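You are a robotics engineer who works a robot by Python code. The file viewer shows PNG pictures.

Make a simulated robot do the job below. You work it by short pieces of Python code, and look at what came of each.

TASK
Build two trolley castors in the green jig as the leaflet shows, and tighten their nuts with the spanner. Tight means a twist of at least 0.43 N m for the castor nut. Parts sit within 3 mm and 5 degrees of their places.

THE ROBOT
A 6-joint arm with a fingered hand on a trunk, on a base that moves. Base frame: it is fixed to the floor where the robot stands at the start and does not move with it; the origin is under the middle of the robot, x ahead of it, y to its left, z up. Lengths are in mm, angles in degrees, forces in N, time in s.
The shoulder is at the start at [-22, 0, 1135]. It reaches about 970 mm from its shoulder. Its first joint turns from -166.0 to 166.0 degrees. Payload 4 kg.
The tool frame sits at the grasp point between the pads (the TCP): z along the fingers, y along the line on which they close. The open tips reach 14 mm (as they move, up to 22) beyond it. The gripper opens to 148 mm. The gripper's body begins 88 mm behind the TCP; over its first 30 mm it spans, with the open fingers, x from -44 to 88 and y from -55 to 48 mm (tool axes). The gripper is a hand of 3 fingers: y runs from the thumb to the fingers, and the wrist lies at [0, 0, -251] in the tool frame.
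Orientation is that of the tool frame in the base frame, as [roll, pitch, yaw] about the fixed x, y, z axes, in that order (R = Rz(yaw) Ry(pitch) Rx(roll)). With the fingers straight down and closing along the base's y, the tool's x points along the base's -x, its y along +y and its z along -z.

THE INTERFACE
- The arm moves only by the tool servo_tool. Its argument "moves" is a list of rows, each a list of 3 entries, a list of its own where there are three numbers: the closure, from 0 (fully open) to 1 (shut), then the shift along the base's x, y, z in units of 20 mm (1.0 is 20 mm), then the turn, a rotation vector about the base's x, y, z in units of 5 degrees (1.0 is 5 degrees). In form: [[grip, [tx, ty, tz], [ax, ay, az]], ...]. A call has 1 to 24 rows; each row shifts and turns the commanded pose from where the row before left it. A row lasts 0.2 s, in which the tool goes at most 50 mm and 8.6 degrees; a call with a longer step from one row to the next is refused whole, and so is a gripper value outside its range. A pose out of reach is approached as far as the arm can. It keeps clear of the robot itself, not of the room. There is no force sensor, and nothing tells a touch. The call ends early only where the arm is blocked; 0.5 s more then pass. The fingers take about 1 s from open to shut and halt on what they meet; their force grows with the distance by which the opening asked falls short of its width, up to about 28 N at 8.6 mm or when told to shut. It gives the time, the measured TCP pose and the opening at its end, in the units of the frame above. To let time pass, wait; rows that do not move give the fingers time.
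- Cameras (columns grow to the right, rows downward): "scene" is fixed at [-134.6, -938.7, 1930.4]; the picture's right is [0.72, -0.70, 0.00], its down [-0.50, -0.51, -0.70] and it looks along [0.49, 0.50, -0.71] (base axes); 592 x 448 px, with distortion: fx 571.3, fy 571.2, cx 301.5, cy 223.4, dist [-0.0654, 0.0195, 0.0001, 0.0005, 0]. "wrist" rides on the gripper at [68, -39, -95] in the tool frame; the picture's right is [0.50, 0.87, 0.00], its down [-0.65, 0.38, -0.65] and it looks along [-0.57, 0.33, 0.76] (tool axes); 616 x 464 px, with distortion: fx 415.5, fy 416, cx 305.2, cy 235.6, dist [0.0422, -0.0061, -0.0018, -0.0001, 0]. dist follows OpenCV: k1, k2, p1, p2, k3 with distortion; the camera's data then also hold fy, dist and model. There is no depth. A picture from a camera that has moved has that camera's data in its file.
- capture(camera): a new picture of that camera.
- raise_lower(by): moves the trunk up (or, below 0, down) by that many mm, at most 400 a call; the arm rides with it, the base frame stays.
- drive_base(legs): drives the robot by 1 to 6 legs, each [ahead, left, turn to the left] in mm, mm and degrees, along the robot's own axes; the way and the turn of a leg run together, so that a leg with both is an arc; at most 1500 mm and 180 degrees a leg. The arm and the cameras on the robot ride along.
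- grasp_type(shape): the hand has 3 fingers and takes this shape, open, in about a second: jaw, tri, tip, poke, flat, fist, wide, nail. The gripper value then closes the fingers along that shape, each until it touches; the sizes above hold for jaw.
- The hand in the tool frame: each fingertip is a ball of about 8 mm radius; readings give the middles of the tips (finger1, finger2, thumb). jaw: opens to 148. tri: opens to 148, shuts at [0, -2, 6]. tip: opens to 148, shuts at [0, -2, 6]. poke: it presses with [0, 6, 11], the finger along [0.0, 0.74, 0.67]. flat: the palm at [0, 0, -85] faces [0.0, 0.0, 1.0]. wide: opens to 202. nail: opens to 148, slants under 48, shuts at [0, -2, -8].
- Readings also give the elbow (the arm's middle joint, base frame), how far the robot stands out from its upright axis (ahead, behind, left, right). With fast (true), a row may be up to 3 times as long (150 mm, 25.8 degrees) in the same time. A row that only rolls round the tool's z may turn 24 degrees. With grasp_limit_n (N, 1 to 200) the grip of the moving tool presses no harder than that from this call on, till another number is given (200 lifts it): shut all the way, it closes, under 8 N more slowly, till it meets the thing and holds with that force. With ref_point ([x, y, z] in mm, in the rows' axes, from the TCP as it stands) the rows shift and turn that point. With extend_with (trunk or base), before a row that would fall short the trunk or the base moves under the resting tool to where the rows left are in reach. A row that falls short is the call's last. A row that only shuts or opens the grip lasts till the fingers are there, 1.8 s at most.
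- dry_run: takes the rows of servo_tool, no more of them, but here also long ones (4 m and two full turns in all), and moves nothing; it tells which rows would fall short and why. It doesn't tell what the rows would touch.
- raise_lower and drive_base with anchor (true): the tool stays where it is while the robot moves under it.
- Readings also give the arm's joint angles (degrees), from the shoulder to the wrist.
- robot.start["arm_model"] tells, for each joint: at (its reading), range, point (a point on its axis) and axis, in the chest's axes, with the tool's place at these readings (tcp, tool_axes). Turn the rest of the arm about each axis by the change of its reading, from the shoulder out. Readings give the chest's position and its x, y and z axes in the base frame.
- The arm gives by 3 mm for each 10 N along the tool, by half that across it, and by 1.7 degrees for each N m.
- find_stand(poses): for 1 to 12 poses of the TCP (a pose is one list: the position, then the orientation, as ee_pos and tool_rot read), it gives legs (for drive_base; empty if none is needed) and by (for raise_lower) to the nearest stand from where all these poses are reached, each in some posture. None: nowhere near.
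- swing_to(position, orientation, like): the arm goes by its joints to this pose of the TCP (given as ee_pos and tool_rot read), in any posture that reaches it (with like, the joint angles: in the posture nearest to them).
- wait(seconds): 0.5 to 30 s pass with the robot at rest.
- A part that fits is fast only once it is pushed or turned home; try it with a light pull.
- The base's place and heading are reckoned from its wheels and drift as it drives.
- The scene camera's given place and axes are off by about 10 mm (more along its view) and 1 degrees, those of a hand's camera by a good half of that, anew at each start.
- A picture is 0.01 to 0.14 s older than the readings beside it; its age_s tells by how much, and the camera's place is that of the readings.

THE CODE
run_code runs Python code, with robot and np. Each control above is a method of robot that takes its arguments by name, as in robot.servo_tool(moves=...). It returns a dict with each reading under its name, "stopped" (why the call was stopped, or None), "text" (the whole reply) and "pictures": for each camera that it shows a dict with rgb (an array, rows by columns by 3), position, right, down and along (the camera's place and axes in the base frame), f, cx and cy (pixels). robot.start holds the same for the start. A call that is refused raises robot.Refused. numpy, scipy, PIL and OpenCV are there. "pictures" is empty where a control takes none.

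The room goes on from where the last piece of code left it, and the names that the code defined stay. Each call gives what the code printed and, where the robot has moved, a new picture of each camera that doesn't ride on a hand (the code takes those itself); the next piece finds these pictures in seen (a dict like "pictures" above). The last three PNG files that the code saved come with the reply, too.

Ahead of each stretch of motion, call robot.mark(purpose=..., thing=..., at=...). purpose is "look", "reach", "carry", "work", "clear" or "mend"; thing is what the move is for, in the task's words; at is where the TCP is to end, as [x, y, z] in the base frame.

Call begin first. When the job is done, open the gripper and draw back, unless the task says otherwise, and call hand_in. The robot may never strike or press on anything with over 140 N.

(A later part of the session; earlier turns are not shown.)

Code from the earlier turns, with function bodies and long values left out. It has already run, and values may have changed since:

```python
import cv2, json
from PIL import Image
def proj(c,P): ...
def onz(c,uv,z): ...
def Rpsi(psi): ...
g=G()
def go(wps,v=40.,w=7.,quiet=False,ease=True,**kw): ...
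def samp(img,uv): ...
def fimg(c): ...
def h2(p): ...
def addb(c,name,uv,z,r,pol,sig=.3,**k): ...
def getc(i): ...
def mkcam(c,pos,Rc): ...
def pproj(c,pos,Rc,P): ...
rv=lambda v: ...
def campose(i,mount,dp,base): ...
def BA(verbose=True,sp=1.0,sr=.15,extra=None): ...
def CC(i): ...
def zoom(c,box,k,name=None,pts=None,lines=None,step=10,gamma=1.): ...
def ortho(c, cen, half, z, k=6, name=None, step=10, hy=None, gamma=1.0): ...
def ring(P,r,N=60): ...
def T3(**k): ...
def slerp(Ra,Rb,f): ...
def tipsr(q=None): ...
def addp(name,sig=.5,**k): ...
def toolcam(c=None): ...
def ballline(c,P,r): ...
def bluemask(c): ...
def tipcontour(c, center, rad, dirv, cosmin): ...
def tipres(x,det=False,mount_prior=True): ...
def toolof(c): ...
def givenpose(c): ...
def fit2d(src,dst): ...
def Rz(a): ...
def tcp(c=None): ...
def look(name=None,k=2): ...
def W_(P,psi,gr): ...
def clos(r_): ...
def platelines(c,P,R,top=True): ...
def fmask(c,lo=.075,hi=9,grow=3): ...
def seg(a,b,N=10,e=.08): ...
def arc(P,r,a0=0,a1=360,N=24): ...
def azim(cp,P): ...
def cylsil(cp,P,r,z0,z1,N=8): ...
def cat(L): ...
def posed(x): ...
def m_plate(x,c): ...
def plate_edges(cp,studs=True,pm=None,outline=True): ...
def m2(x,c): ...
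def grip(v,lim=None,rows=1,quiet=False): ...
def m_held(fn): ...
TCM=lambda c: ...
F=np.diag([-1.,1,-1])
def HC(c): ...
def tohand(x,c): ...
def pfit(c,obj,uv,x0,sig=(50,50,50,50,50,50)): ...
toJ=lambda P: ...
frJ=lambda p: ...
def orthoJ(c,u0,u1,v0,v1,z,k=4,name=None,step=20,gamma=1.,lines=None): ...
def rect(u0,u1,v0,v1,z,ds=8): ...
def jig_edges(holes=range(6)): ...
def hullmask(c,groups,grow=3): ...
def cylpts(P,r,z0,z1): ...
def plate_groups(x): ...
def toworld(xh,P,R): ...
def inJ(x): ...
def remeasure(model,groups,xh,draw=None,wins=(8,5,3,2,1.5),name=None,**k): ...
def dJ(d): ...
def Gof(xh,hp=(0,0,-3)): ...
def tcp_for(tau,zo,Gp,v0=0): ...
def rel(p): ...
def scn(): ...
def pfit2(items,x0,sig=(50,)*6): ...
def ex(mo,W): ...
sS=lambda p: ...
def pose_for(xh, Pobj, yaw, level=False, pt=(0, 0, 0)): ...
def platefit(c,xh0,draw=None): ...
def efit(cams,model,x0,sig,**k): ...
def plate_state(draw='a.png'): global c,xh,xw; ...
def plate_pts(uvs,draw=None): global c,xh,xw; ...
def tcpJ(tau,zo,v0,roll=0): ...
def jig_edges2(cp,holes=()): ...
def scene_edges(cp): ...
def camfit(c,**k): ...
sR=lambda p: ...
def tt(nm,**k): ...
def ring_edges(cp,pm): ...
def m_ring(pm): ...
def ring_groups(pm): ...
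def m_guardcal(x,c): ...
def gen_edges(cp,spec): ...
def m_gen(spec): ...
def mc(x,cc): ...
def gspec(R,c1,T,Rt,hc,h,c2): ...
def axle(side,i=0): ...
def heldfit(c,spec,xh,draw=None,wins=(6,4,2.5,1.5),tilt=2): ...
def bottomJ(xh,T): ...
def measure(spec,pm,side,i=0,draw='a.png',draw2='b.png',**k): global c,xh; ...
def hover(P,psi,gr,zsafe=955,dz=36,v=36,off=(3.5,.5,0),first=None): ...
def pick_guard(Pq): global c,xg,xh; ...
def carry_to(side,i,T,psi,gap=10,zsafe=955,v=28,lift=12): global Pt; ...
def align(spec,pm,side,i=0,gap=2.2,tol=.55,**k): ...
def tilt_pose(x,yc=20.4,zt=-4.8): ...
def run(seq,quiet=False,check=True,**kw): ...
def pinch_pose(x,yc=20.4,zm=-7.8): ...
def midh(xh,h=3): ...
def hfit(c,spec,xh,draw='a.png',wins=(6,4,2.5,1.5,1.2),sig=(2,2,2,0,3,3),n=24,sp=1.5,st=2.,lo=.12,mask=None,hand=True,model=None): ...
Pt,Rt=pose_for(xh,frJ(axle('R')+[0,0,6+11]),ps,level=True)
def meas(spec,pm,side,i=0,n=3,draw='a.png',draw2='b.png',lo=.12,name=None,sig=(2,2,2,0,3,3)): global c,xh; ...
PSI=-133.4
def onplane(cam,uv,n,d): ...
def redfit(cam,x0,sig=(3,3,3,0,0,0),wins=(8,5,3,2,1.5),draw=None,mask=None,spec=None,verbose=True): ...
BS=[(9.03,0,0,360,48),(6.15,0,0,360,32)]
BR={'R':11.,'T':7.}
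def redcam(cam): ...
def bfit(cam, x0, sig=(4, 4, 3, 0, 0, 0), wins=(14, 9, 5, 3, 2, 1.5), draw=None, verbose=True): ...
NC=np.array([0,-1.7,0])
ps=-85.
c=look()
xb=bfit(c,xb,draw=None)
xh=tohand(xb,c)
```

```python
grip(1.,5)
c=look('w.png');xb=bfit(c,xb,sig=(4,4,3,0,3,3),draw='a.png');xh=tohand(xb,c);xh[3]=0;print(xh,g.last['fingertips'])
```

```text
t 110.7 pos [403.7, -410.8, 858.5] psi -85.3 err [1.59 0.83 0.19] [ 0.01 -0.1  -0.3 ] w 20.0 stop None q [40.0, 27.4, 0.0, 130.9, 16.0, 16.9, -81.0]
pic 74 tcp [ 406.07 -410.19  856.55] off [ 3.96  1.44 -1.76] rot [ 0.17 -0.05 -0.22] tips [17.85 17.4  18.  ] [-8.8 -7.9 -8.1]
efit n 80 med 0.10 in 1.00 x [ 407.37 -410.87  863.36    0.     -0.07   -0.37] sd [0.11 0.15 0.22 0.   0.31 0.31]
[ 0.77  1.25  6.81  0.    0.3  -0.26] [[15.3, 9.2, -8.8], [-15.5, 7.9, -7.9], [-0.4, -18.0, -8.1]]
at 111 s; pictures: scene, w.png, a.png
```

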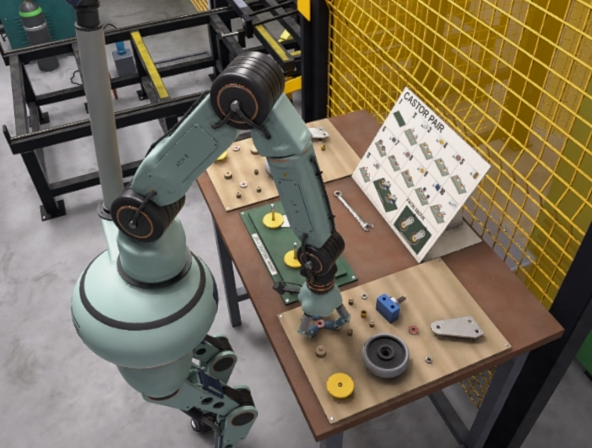

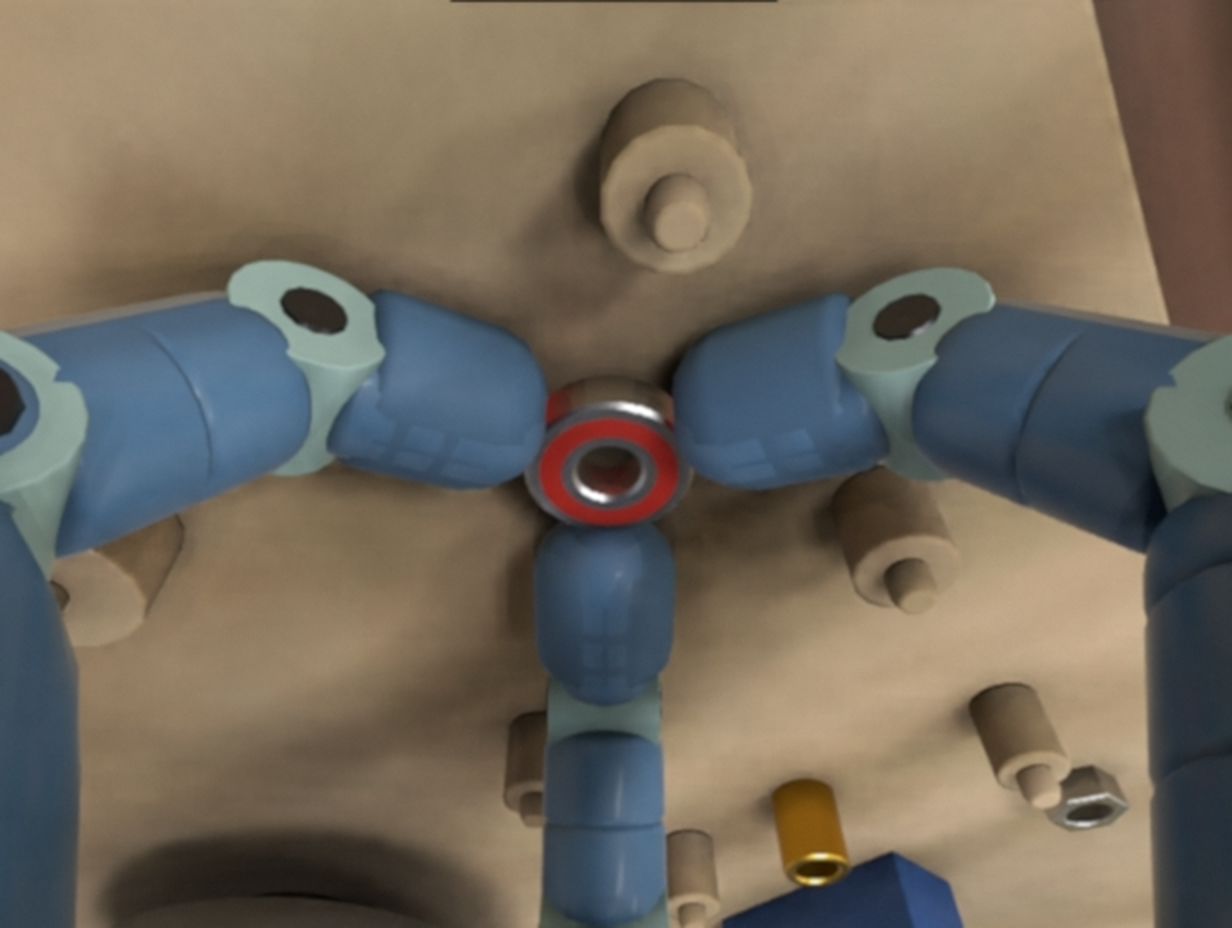

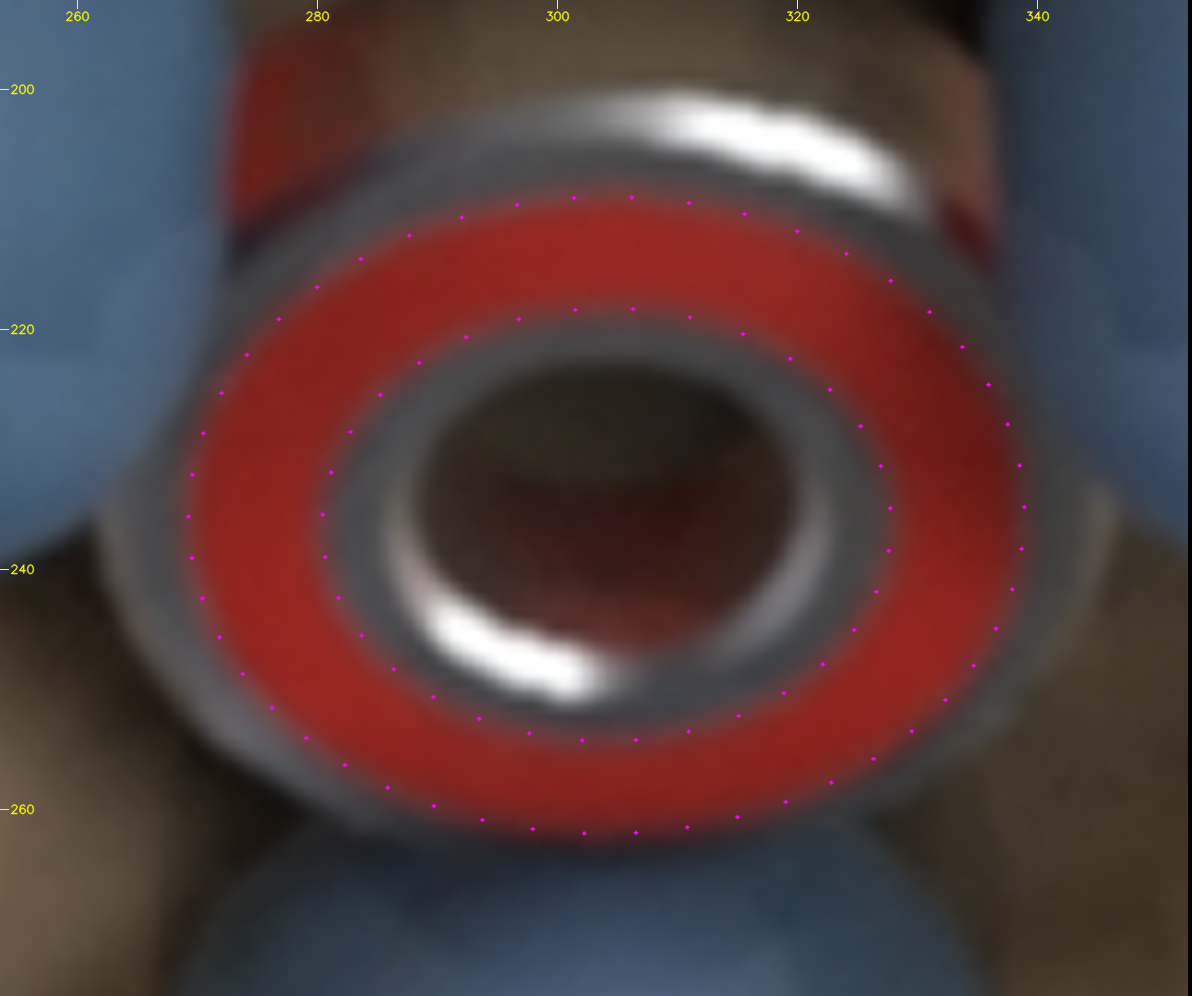

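```python
robot.mark(purpose='carry',thing='first bearing (right castor)',at=[float(v) for v in frJ(axle('R')+[0,0,11])])
go([(g.P+[0,0,26],g.R,g.grip)],v=8)
c=look('w.png');xh=bfit(HC(c),xh,sig=(2,2,2,0,4,4));print(xh,g.last['fingertips'])
```

```text
t 112.1 pos [407.1, -410.6, 882.6] psi -85.3 err [ 4.99  1.03 -1.71] [ 0.11 -0.09 -0.3 ] w 17.2 stop None q [40.1, 23.5, 0.0, 131.0, 13.1, 20.6, -78.2]
pic 75 tcp [ 407.71 -410.23  883.39] off [ 5.6   1.4  -0.92] rot [ 0.05 -0.06 -0.29] tips [15.   16.25 18.  ] [-8.8 -7.9 -8.1]
efit n 45 med 0.58 in 0.58 x [-0.44 -0.58  6.06  0.   -3.37  3.33] sd [0.41 0.23 0.54 0.   0.72 0.66]
[-0.44 -0.58  6.06  0.   -3.37  3.33] [[13.1, 7.3, -8.8], [-13.6, 8.9, -7.9], [-0.4, -18.0, -8.1]]
at 112 s; pictures: scene, w.png
```

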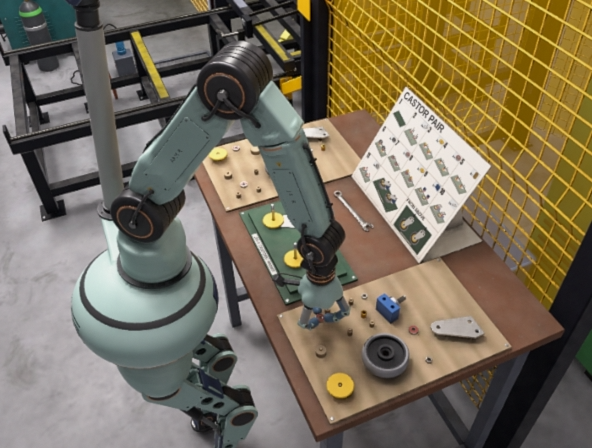

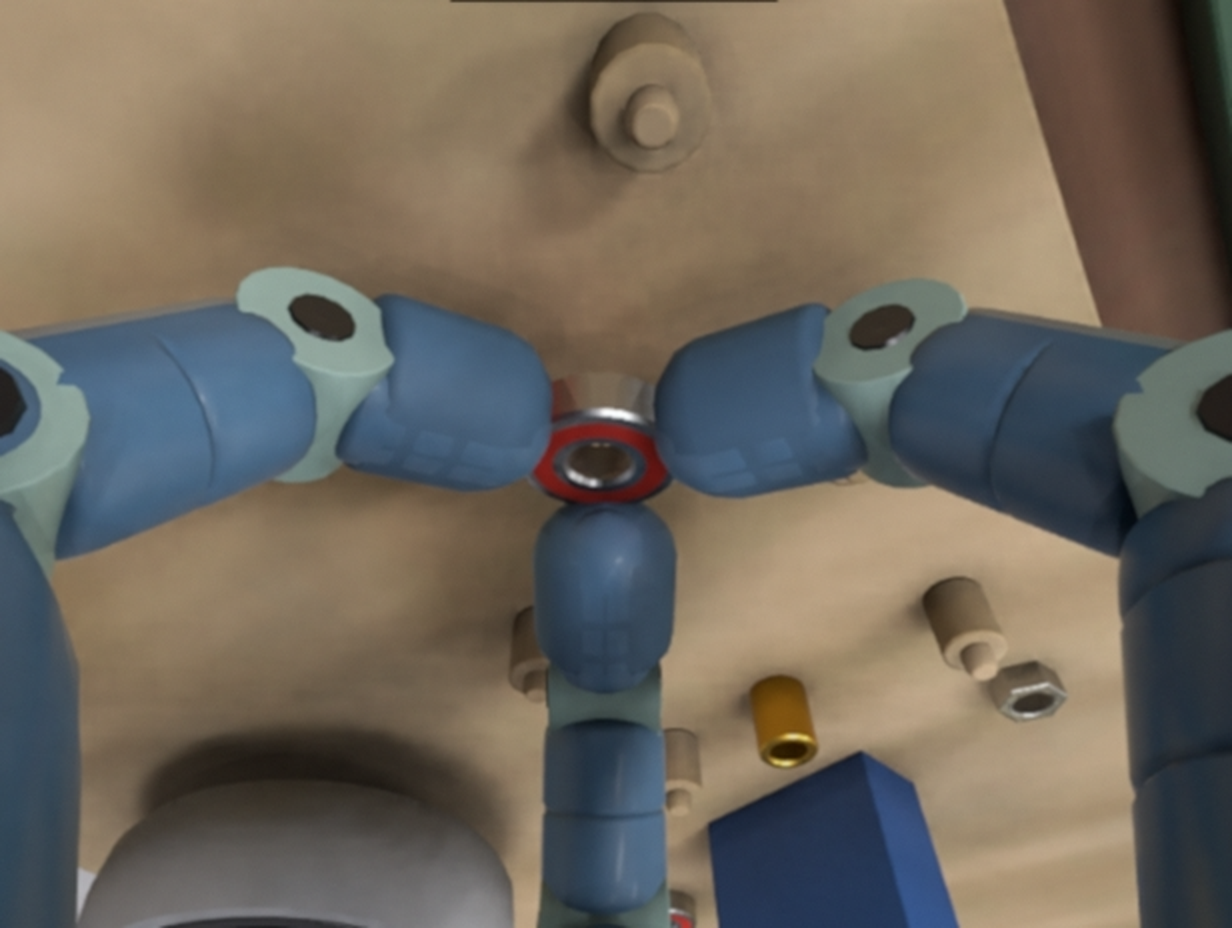

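```python
def bfit2(cam,x0,draw=None,tl=(0,12,24)):
    best=None
    for t in tl:
        for a in ([0] if t==0 else range(0,360,60)):
            x=np.array(x0,float);x[4:]=t*np.cos(np.radians(a)),t*np.sin(np.radians(a))
            x=bfit(cam,x,sig=(3,3,3,0,15,15),verbose=False)
            if best is None or g.score>best[0]: best=(g.score,x)
    cr=redcam(cam);return efit([cr],m_gen(BS),best[1],(3,3,3,0,15,15),wins=(2,1.5),masks=[fmask(cam,lo=.14,grow=2)],draw=draw,thr=4)
xh=bfit2(HC(c),xh,draw='a.png');midh(xh,3.5)
c2=look();x2=bfit2(HC(c2),xh,tl=(20,));midh(x2,3.5)
```

```text
efit n 68 med 0.20 in 0.91 x [ 1.02 -0.01  5.6   0.   -6.17 13.69] sd [0.3  0.17 0.41 0.   0.31 0.31]
mid [ 0.19 -0.39  2.22] toward cam 0.03 side -0.43 N [0.24 0.11 0.97] tilt 15.0
pic 76 tcp [ 407.71 -410.23  883.39] off [ 5.6   1.4  -0.92] rot [ 0.05 -0.06 -0.29] tips [15.   16.25 18.  ] [-8.8 -7.9 -8.1]
efit n 67 med 0.15 in 0.93 x [ 0.96 -0.04  5.67  0.   -6.26 13.65] sd [0.31 0.18 0.42 0.   0.31 0.32]
mid [ 0.14 -0.42  2.29] toward cam 0.09 side -0.43 N [0.24 0.11 0.97] tilt 15.0
at 112 s; pictures: a.png
```

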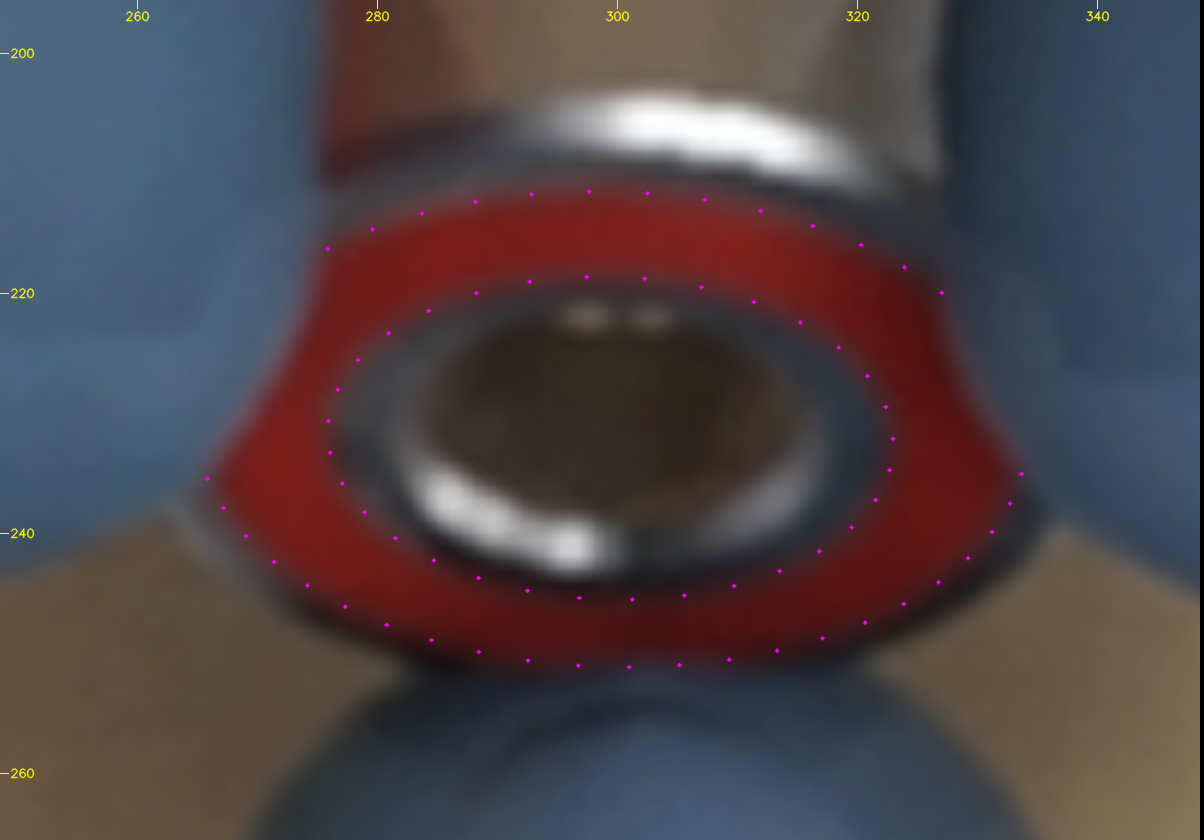

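```python
q=robot.wait(seconds=1.0);g.last=q
c=look();x2=bfit2(HC(c),xh,tl=(15,),draw='a.png');midh(x2,3.5);print(q['width'],q['time'])
```

```text
pic 77 tcp [ 407.81 -410.35  883.3 ] off [ 5.7   1.29 -1.01] rot [ 0.05 -0.07 -0.31] tips [15.67 15.65 16.5 ] [-9.4 -8.1 -9. ]
efit n 66 med 0.15 in 0.91 x [ 0.85  0.03  5.39  0.   -7.17 12.38] sd [0.29 0.17 0.39 0.   0.3  0.32]
mid [ 0.1  -0.41  2.  ] toward cam 0.11 side -0.41 N [0.21 0.12 0.97] tilt 14.3
17.2 113.1
at 113 s; pictures: scene, a.png
```

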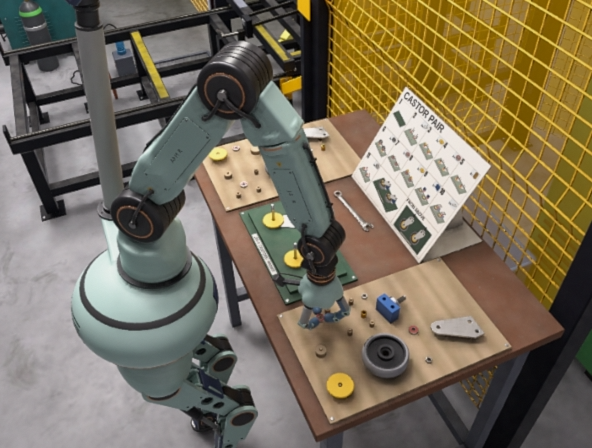

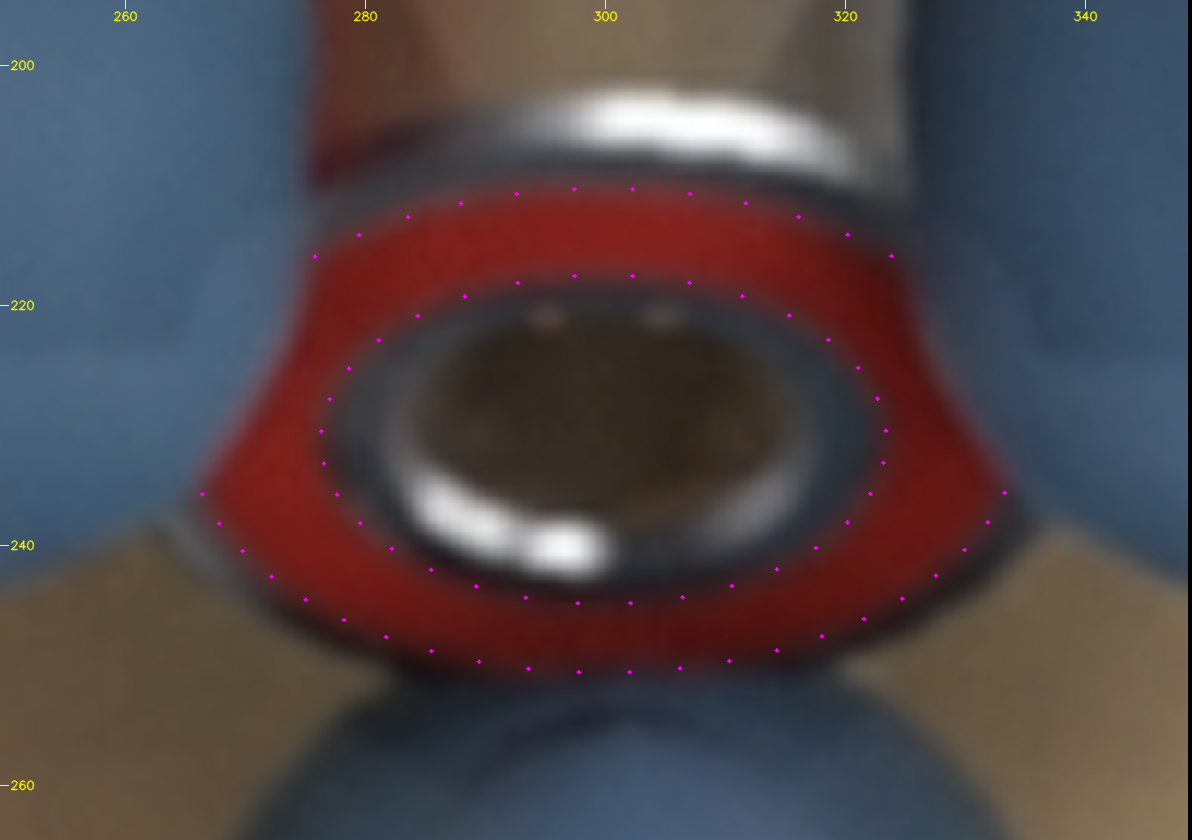

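```python
grip(1.,2)
c=look();x3=bfit2(HC(c),x2,tl=(14,));midh(x3,3.5);print(proj(HC(c),x3[:3]),proj(HC(c),x2[:3]),proj(HC(c),xh[:3]))
q=robot.wait(seconds=1.0);g.last=q
c=look();x4=bfit2(HC(c),x3,tl=(14,),draw='a.png');midh(x4,3.5);print(q['width'],q['time'],proj(HC(c),x4[:3]))
```

```text
t 113.8 pos [407.2, -410.7, 882.5] psi -85.3 err [ 5.09  0.93 -1.81] [ 0.11 -0.09 -0.3 ] w 17.1 stop None q [40.1, 23.5, 0.0, 131.0, 13.1, 20.6, -78.2]
pic 78 tcp [ 407.81 -410.35  883.3 ] off [ 5.7   1.28 -1.01] rot [ 0.05 -0.07 -0.31] tips [15.67 15.52 16.3 ] [-9.4 -8.1 -9.4]
efit n 35 med 0.41 in 0.57 x [-1.58 -2.22  7.59  0.   -9.18 -5.67] sd [0.56 0.32 0.77 0.   0.73 0.99]
mid [-1.24 -2.78  4.15] toward cam 2.46 side -1.79 N [-0.1   0.16  0.98] tilt 10.8
[[297.   227.61]] [[299.83 231.77]] [[299.38 232.64]]
pic 79 tcp [ 407.81 -410.35  883.3 ] off [ 5.7   1.29 -1.01] rot [ 0.05 -0.07 -0.31] tips [16.11 15.52 16.3 ] [-7.8 -8.1 -9.4]
efit n 60 med 0.12 in 0.97 x [ 0.67  0.58  1.87  0.   -3.24  0.43] sd [0.35 0.2  0.49 0.   0.45 0.49]
mid [ 0.64  0.38 -1.62] toward cam -0.75 side 0.01 N [0.01 0.06 1.  ] tilt 3.3
16.9 114.8 [[301.94 223.63]]
at 115 s; pictures: scene, a.png
```

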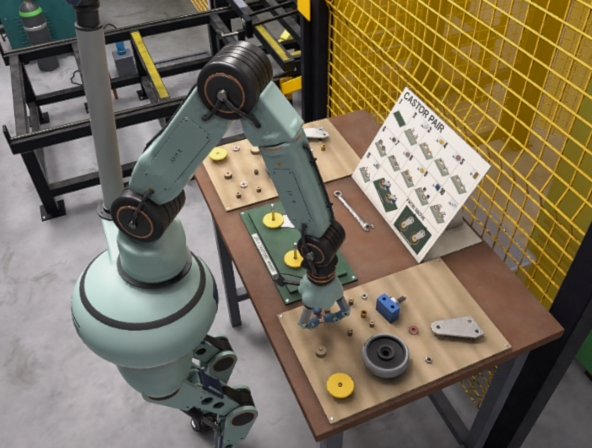

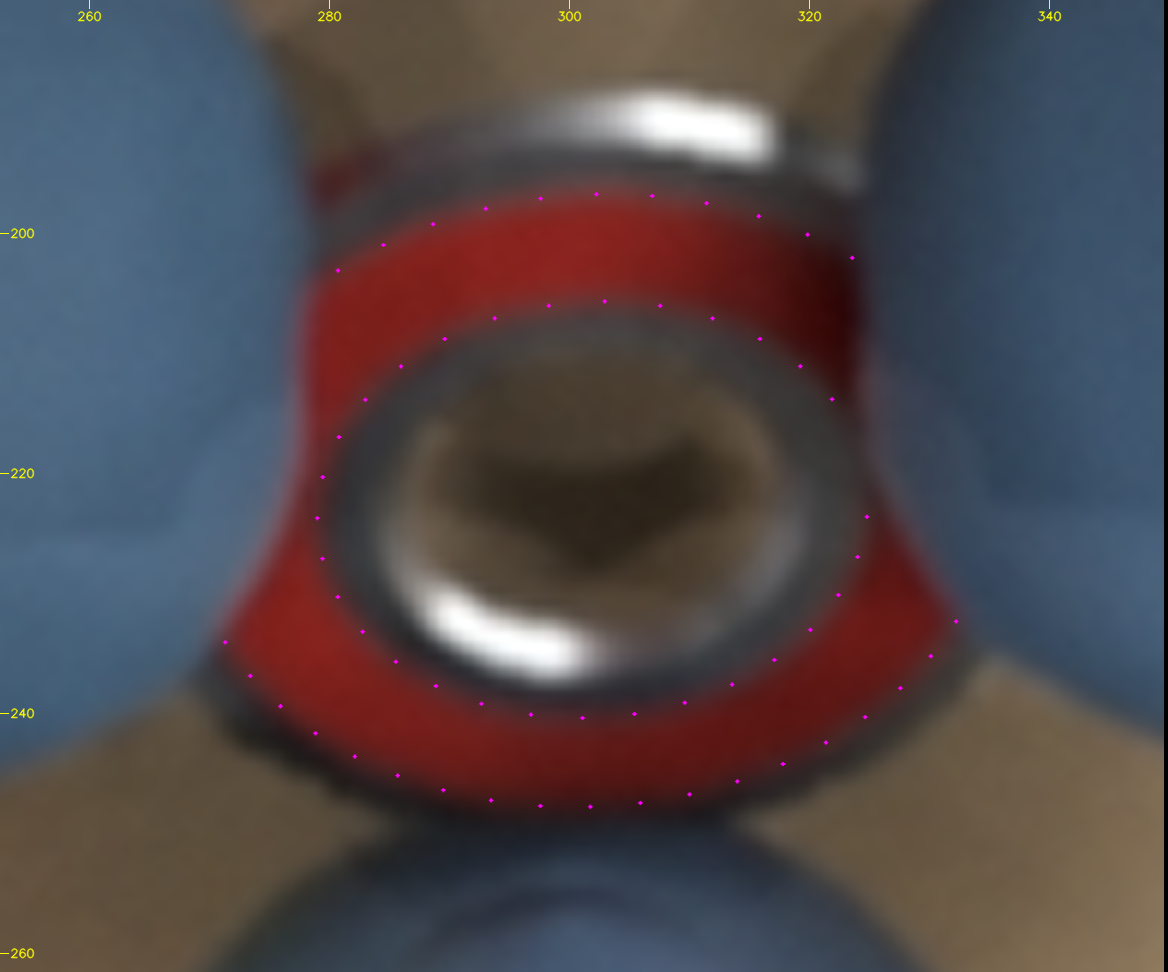

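```python
q=robot.wait(seconds=1.0);g.last=q
c=look('w.png');x5=bfit2(HC(c),x4,tl=(0,5),draw='a.png');midh(x5,3.5);print(q['width'],q['time'],proj(HC(c),x5[:3]))
```

```text
pic 80 tcp [ 407.81 -410.35  883.3 ] off [ 5.7   1.29 -1.01] rot [ 0.05 -0.07 -0.31] tips [16.11 15.52 16.3 ] [-7.8 -8.1 -9.4]
efit n 26 med 0.30 in 0.65 x [11.23  6.6  -6.72  0.   -7.64 11.82] sd [0.5  0.3  0.75 0.   0.98 1.3 ]
mid [ 10.52   6.14 -10.12] toward cam -12.18 side 0.06 N [0.2  0.13 0.97] tilt 14.1
16.9 115.8 [[301.29 236.9 ]]
at 116 s; pictures: scene, w.png, a.png
```

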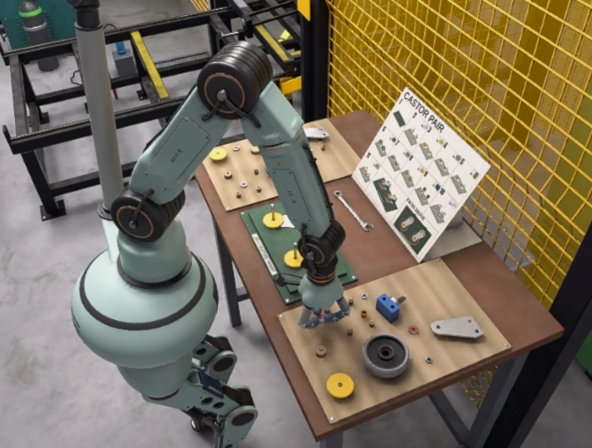

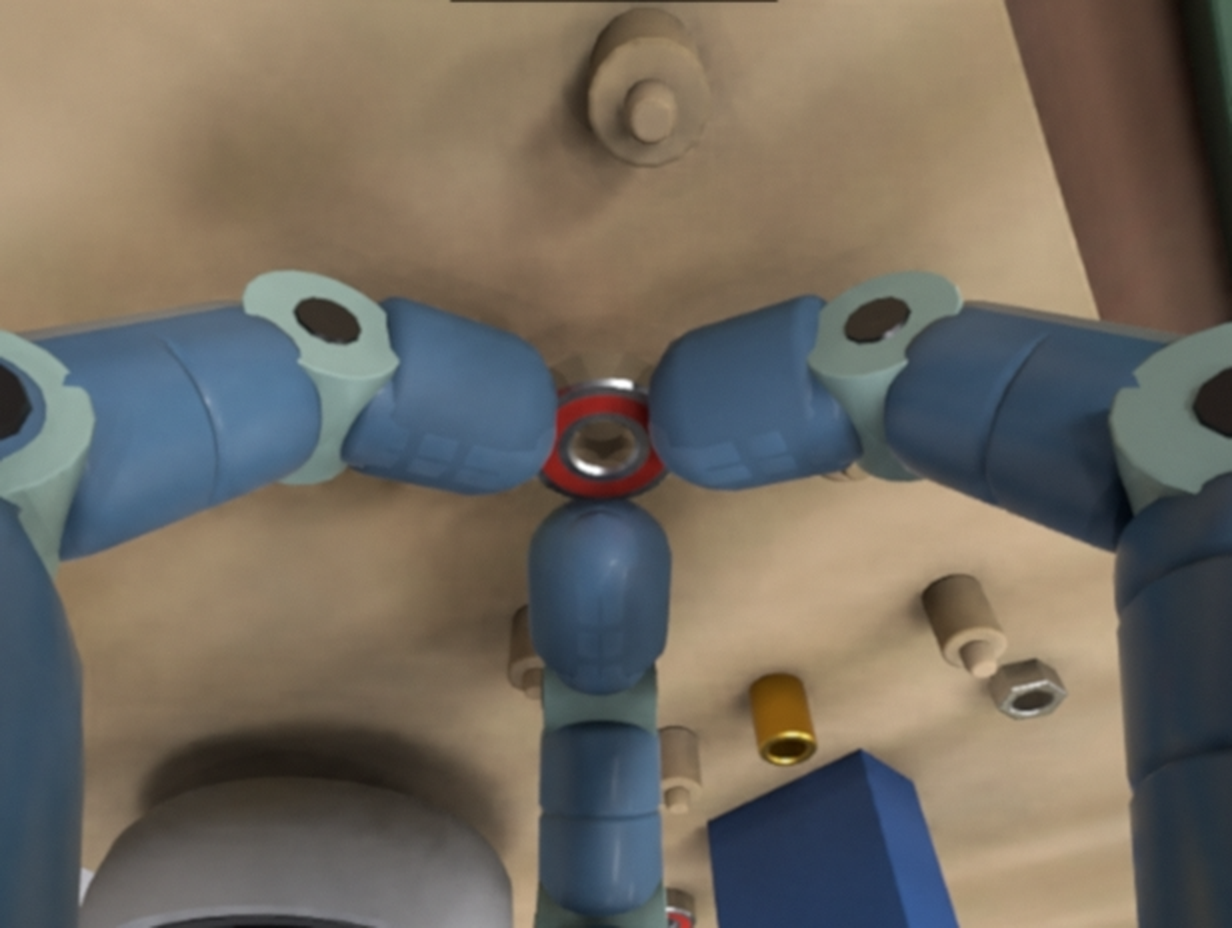

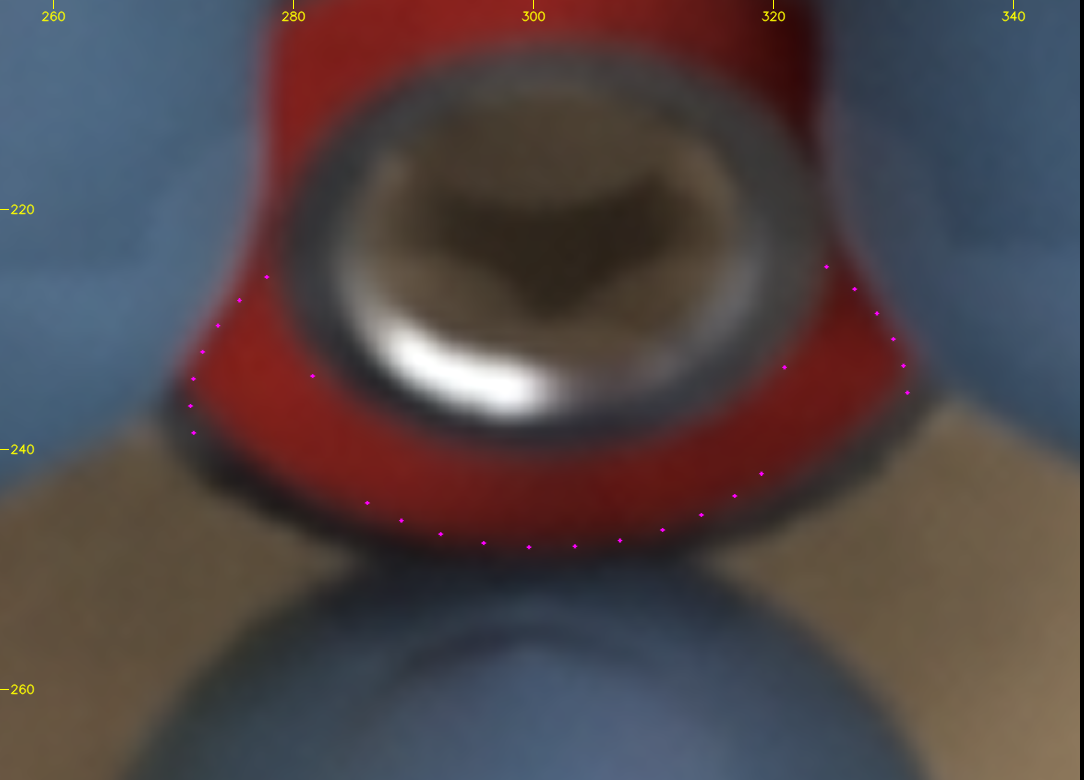

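```python
def btrack(cam,x0,draw=None,sig=(3,3,3,0,8,8),n=7):
    cr=redcam(cam);mk=fmask(cam,lo=.14,grow=2);best=None;rs=np.random.RandomState(1)
    for i in range(n):
        x=np.array(x0,float)+(i>0)*rs.randn(6)*[.8,.8,1,0,4,4]*(np.array(sig)>0)
        x=efit([cr],m_gen(BS),x,sig,wins=(6,4,2.5,1.5),masks=[mk],verbose=False,thr=4)
        if best is None or g.score>best[0]: best=(g.score,x)
    return efit([cr],m_gen(BS),best[1],sig,wins=(2,1.5),masks=[mk],draw=draw,thr=4)
for i in (78,79,80):
    x5=btrack(HC(CC(i)),x4,draw='a.png');midh(x5,3.5);print(i,proj(HC(c),x5[:3]))
Image.fromarray(np.hstack([zoom(CC(i),(250,165,350,275),4) for i in (77,78,79,80)])).save('b.png')
```

```text
efit n 59 med 0.14 in 0.97 x [ 0.8   0.33  2.07  0.   -3.59  2.88] sd [0.33 0.19 0.47 0.   0.42 0.45]
mid [ 0.63  0.11 -1.42] toward cam -0.60 side -0.22 N [0.05 0.06 1.  ] tilt 4.6
78 [[300.87 224.05]]
efit n 60 med 0.12 in 0.97 x [ 0.69  0.59  1.84  0.   -3.22  0.41] sd [0.34 0.2  0.49 0.   0.45 0.49]
mid [ 0.67  0.4  -1.66] toward cam -0.78 side 0.01 N [0.01 0.06 1.  ] tilt 3.2
79 [[301.93 223.63]]
efit n 60 med 0.16 in 0.95 x [ 0.8   0.52  1.88  0.   -2.94  0.78] sd [0.34 0.2  0.48 0.   0.47 0.49]
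mid [ 0.75  0.34 -1.61] toward cam -0.82 side -0.08 N [0.01 0.05 1.  ] tilt 3.0
80 [[301.5  223.88]]
at 116 s; pictures: a.png, b.png
```

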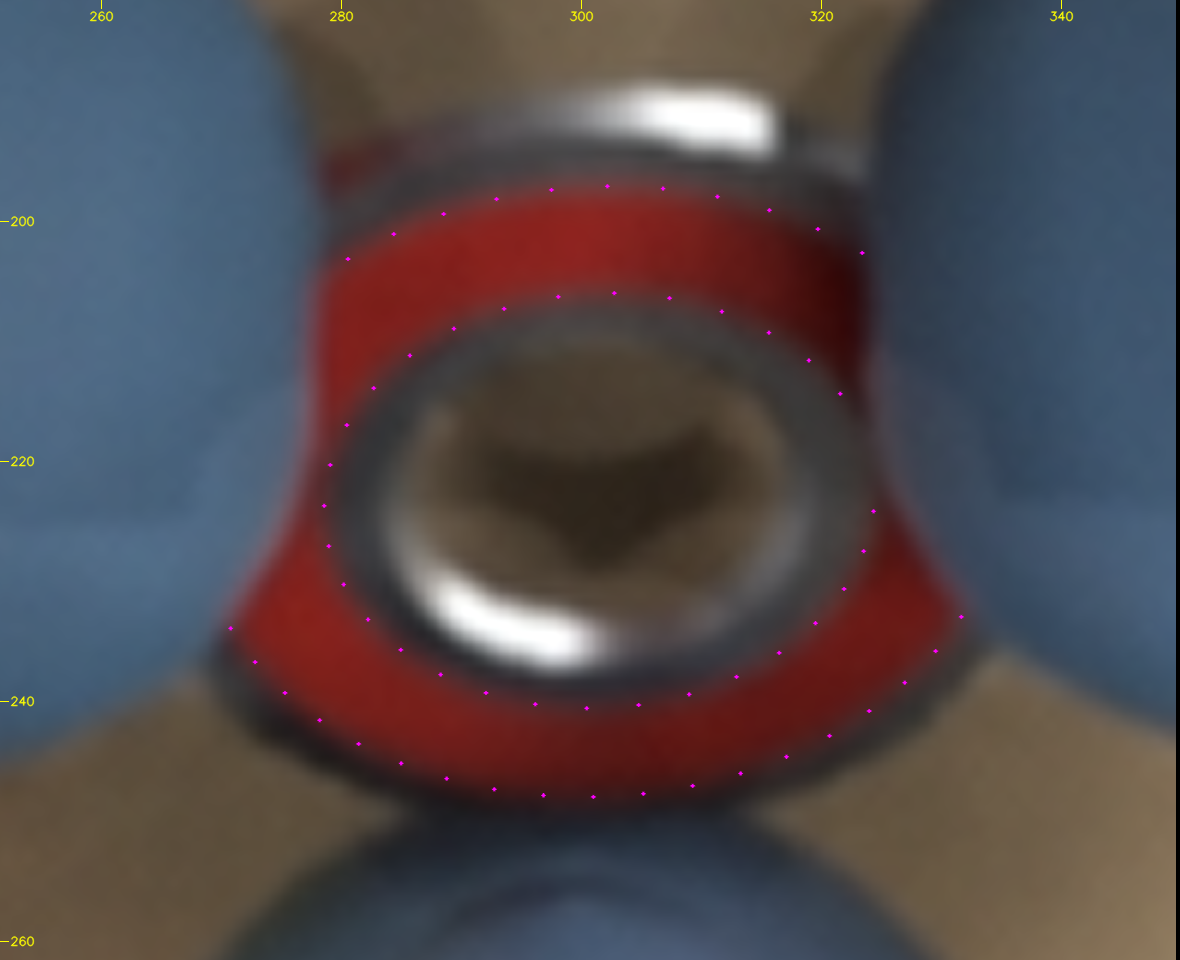

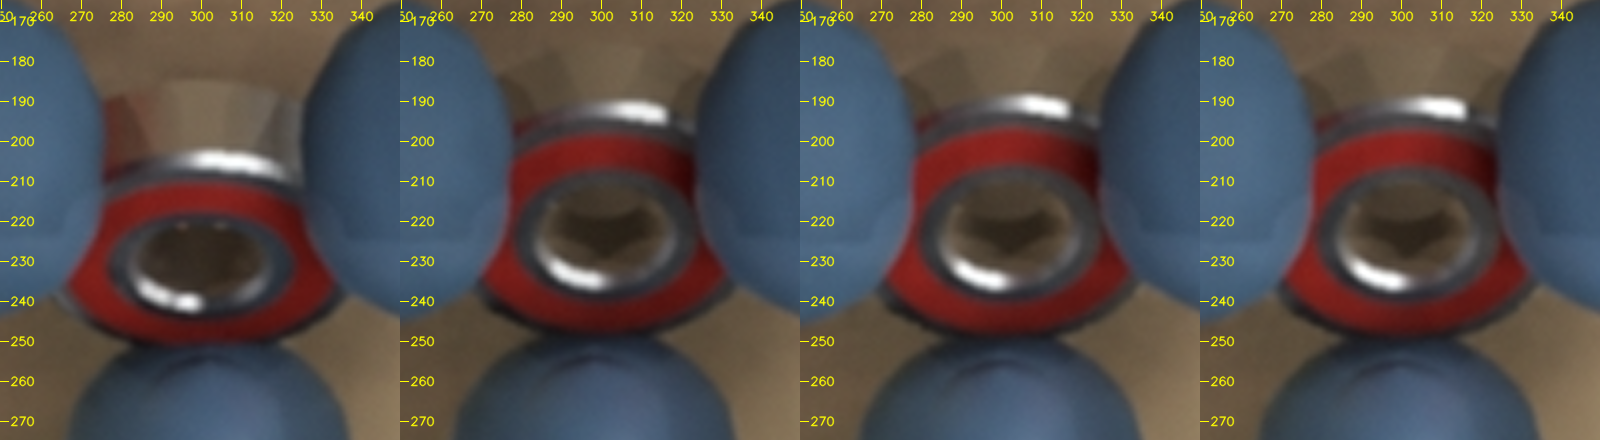

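```python
xh=x5.copy()
def carry2(side,i,T,psi,gap=9,zsafe=950,v=26,off=(3.6,1.,-1.),w=6,level=False):
    global Pt
    Ph,Rh=posed(xh);Rt=Rpsi(psi)
    if level: Rt=Rz(psi)@rv([xh[4],xh[5],0]).T@F
    Pt=frJ(axle(side,i)+[0,0,gap])-Rt@F@(Ph-T*Rh[:,2]);g.off=np.array(off,float);d=Pt[:2]-g.P[:2];u_=d/np.linalg.norm(d);zs=max(zsafe,Pt[2]+8);P0=g.P
    go([(np.r_[P0[:2]+12*u_,P0[2]+.6*(zs-P0[2])],slerp(g.R,Rt,.05),g.grip),(np.r_[P0[:2]+55*u_,zs],slerp(g.R,Rt,.35),g.grip),W_(np.r_[Pt[:2]-10*u_,zs],Rt,g.grip),W_(Pt,Rt,g.grip)],v=v,w=w)
def bmeas(side,i=0,draw=None,draw2='b.png',name=None):
    global c,xh
    c=look(name);xh=btrack(HC(c),xh,draw2,n=4);c=camfit(c,mask=hullmask(HC(c),ring_groups(BR)(xh)),draw=draw)
    xw=toworld(xh,*tcp());P_,R_=posed(xw);e=toJ(P_-7*R_[:,2])-axle(side,i);print('bottom - stud top',e,'tilt',xw[4:],'off',g.off,'xh',xh);return e
carry2('R',0,7,PSI)
e=bmeas('R',draw='a.png')
```

```text
t 118.3 pos [494.7, -237.6, 943.4] psi -133.3 err [ 1.86  2.74 -2.12] [0.06 0.36 0.1 ] w 16.9 stop None q [8.3, 6.6, 0.0, 141.3, 2.3, 25.4, 11.7]
pic 81 tcp [ 496.01 -237.67  942.48] off [ 3.17  2.67 -3.05] rot [0.13 0.17 0.06] tips [15.75 16.83 16.3 ] [-9.2 -7.6 -9.4]
efit n 58 med 0.21 in 0.95 x [ 0.39  0.25  2.43  0.   -3.7   5.42] sd [0.39 0.23 0.56 0.   0.45 0.46]
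efit n 144 med 0.31 in 0.75 x [-0.42 -0.12 -0.66 -0.18  0.1  -0.01] sd [0.15 0.16 0.14 0.05 0.04 0.04]
bottom - stud top [-1.4   1.84  7.13] tilt [ 6.43 -0.76] off [ 2.58  2.27 -3.46] xh [ 0.39  0.25  2.43  0.   -3.7   5.42]
at 118 s; pictures: scene, b.png, a.png
```

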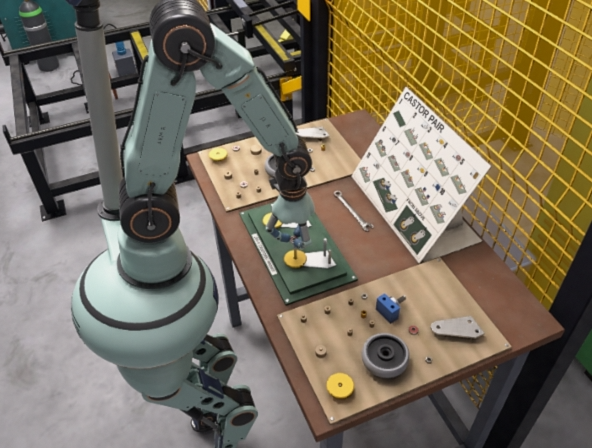

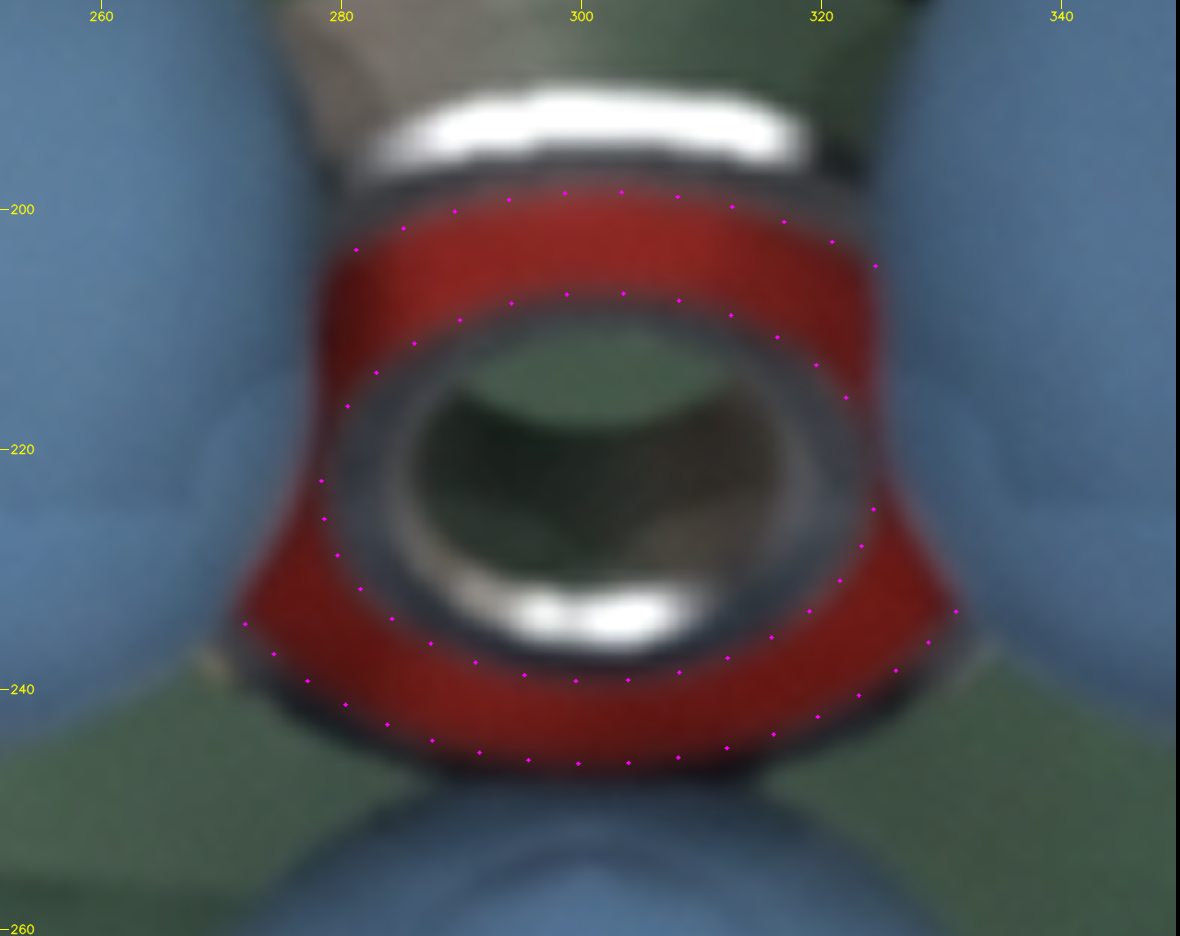

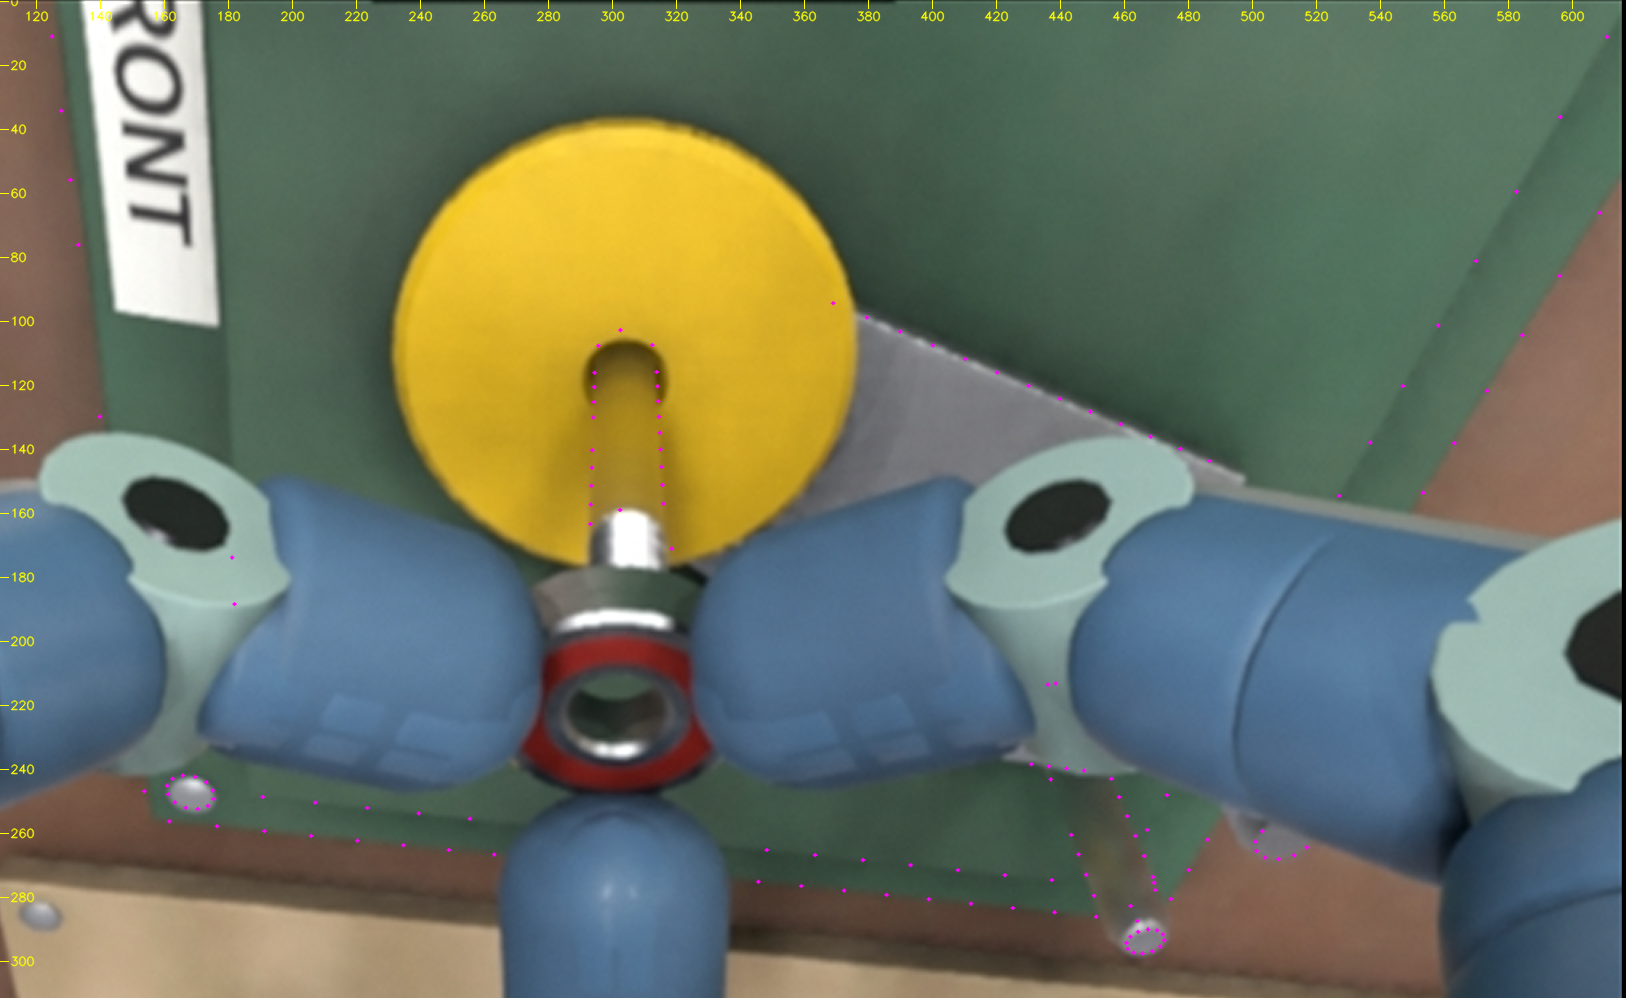

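```python
def steer(e,T,gap,lev=1.,du=-.3):
    # move so that the held part's bottom centre gets to (0,0,gap) over the stud, levelled
    P,R=tcp();xw=toworld(xh,P,R);P_,R_=posed(xw);B=P_-T*R_[:,2];dR=rv([-lev*xw[4],-lev*xw[5],0])
    Bn=B+dJ([-e[0]+du,-e[1],gap-e[2]]);Pn=Bn+dR@(P-B)
    return (g.P+Pn-P,dR@g.R,g.grip)
go([steer(e,7,1.8,lev=.8)],v=3,w=2.5,ease=False)
e=bmeas('R',draw='a.png')
```

```text
t 119.2 pos [495.5, -238.4, 937.6] psi -133.4 err [ 2.25  3.66 -2.61] [ 0.18 -0.03  0.01] w 16.8 stop None q [4.6, 7.0, 0.0, 142.6, -10.9, 22.2, 27.6]
pic 82 tcp [ 497.98 -239.03  937.15] off [ 4.73  3.02 -3.06] rot [ 0.29 -0.01  0.  ] tips [16.62 15.29 16.3 ] [-8.3 -8.4 -9.4]
efit n 60 med 0.12 in 0.97 x [ 0.68  0.43  1.67  0.   -2.93  3.2 ] sd [0.36 0.21 0.52 0.   0.44 0.46]
efit n 123 med 0.20 in 0.82 x [-2.11 -0.48 -0.2   0.12 -0.16  0.03] sd [0.15 0.15 0.14 0.05 0.04 0.05]
bottom - stud top [-0.08 -0.12  1.06] tilt [-0.39  0.36] off [ 2.9   2.71 -3.46] xh [ 0.68  0.43  1.67  0.   -2.93  3.2 ]
at 119 s; pictures: scene, b.png, a.png
```

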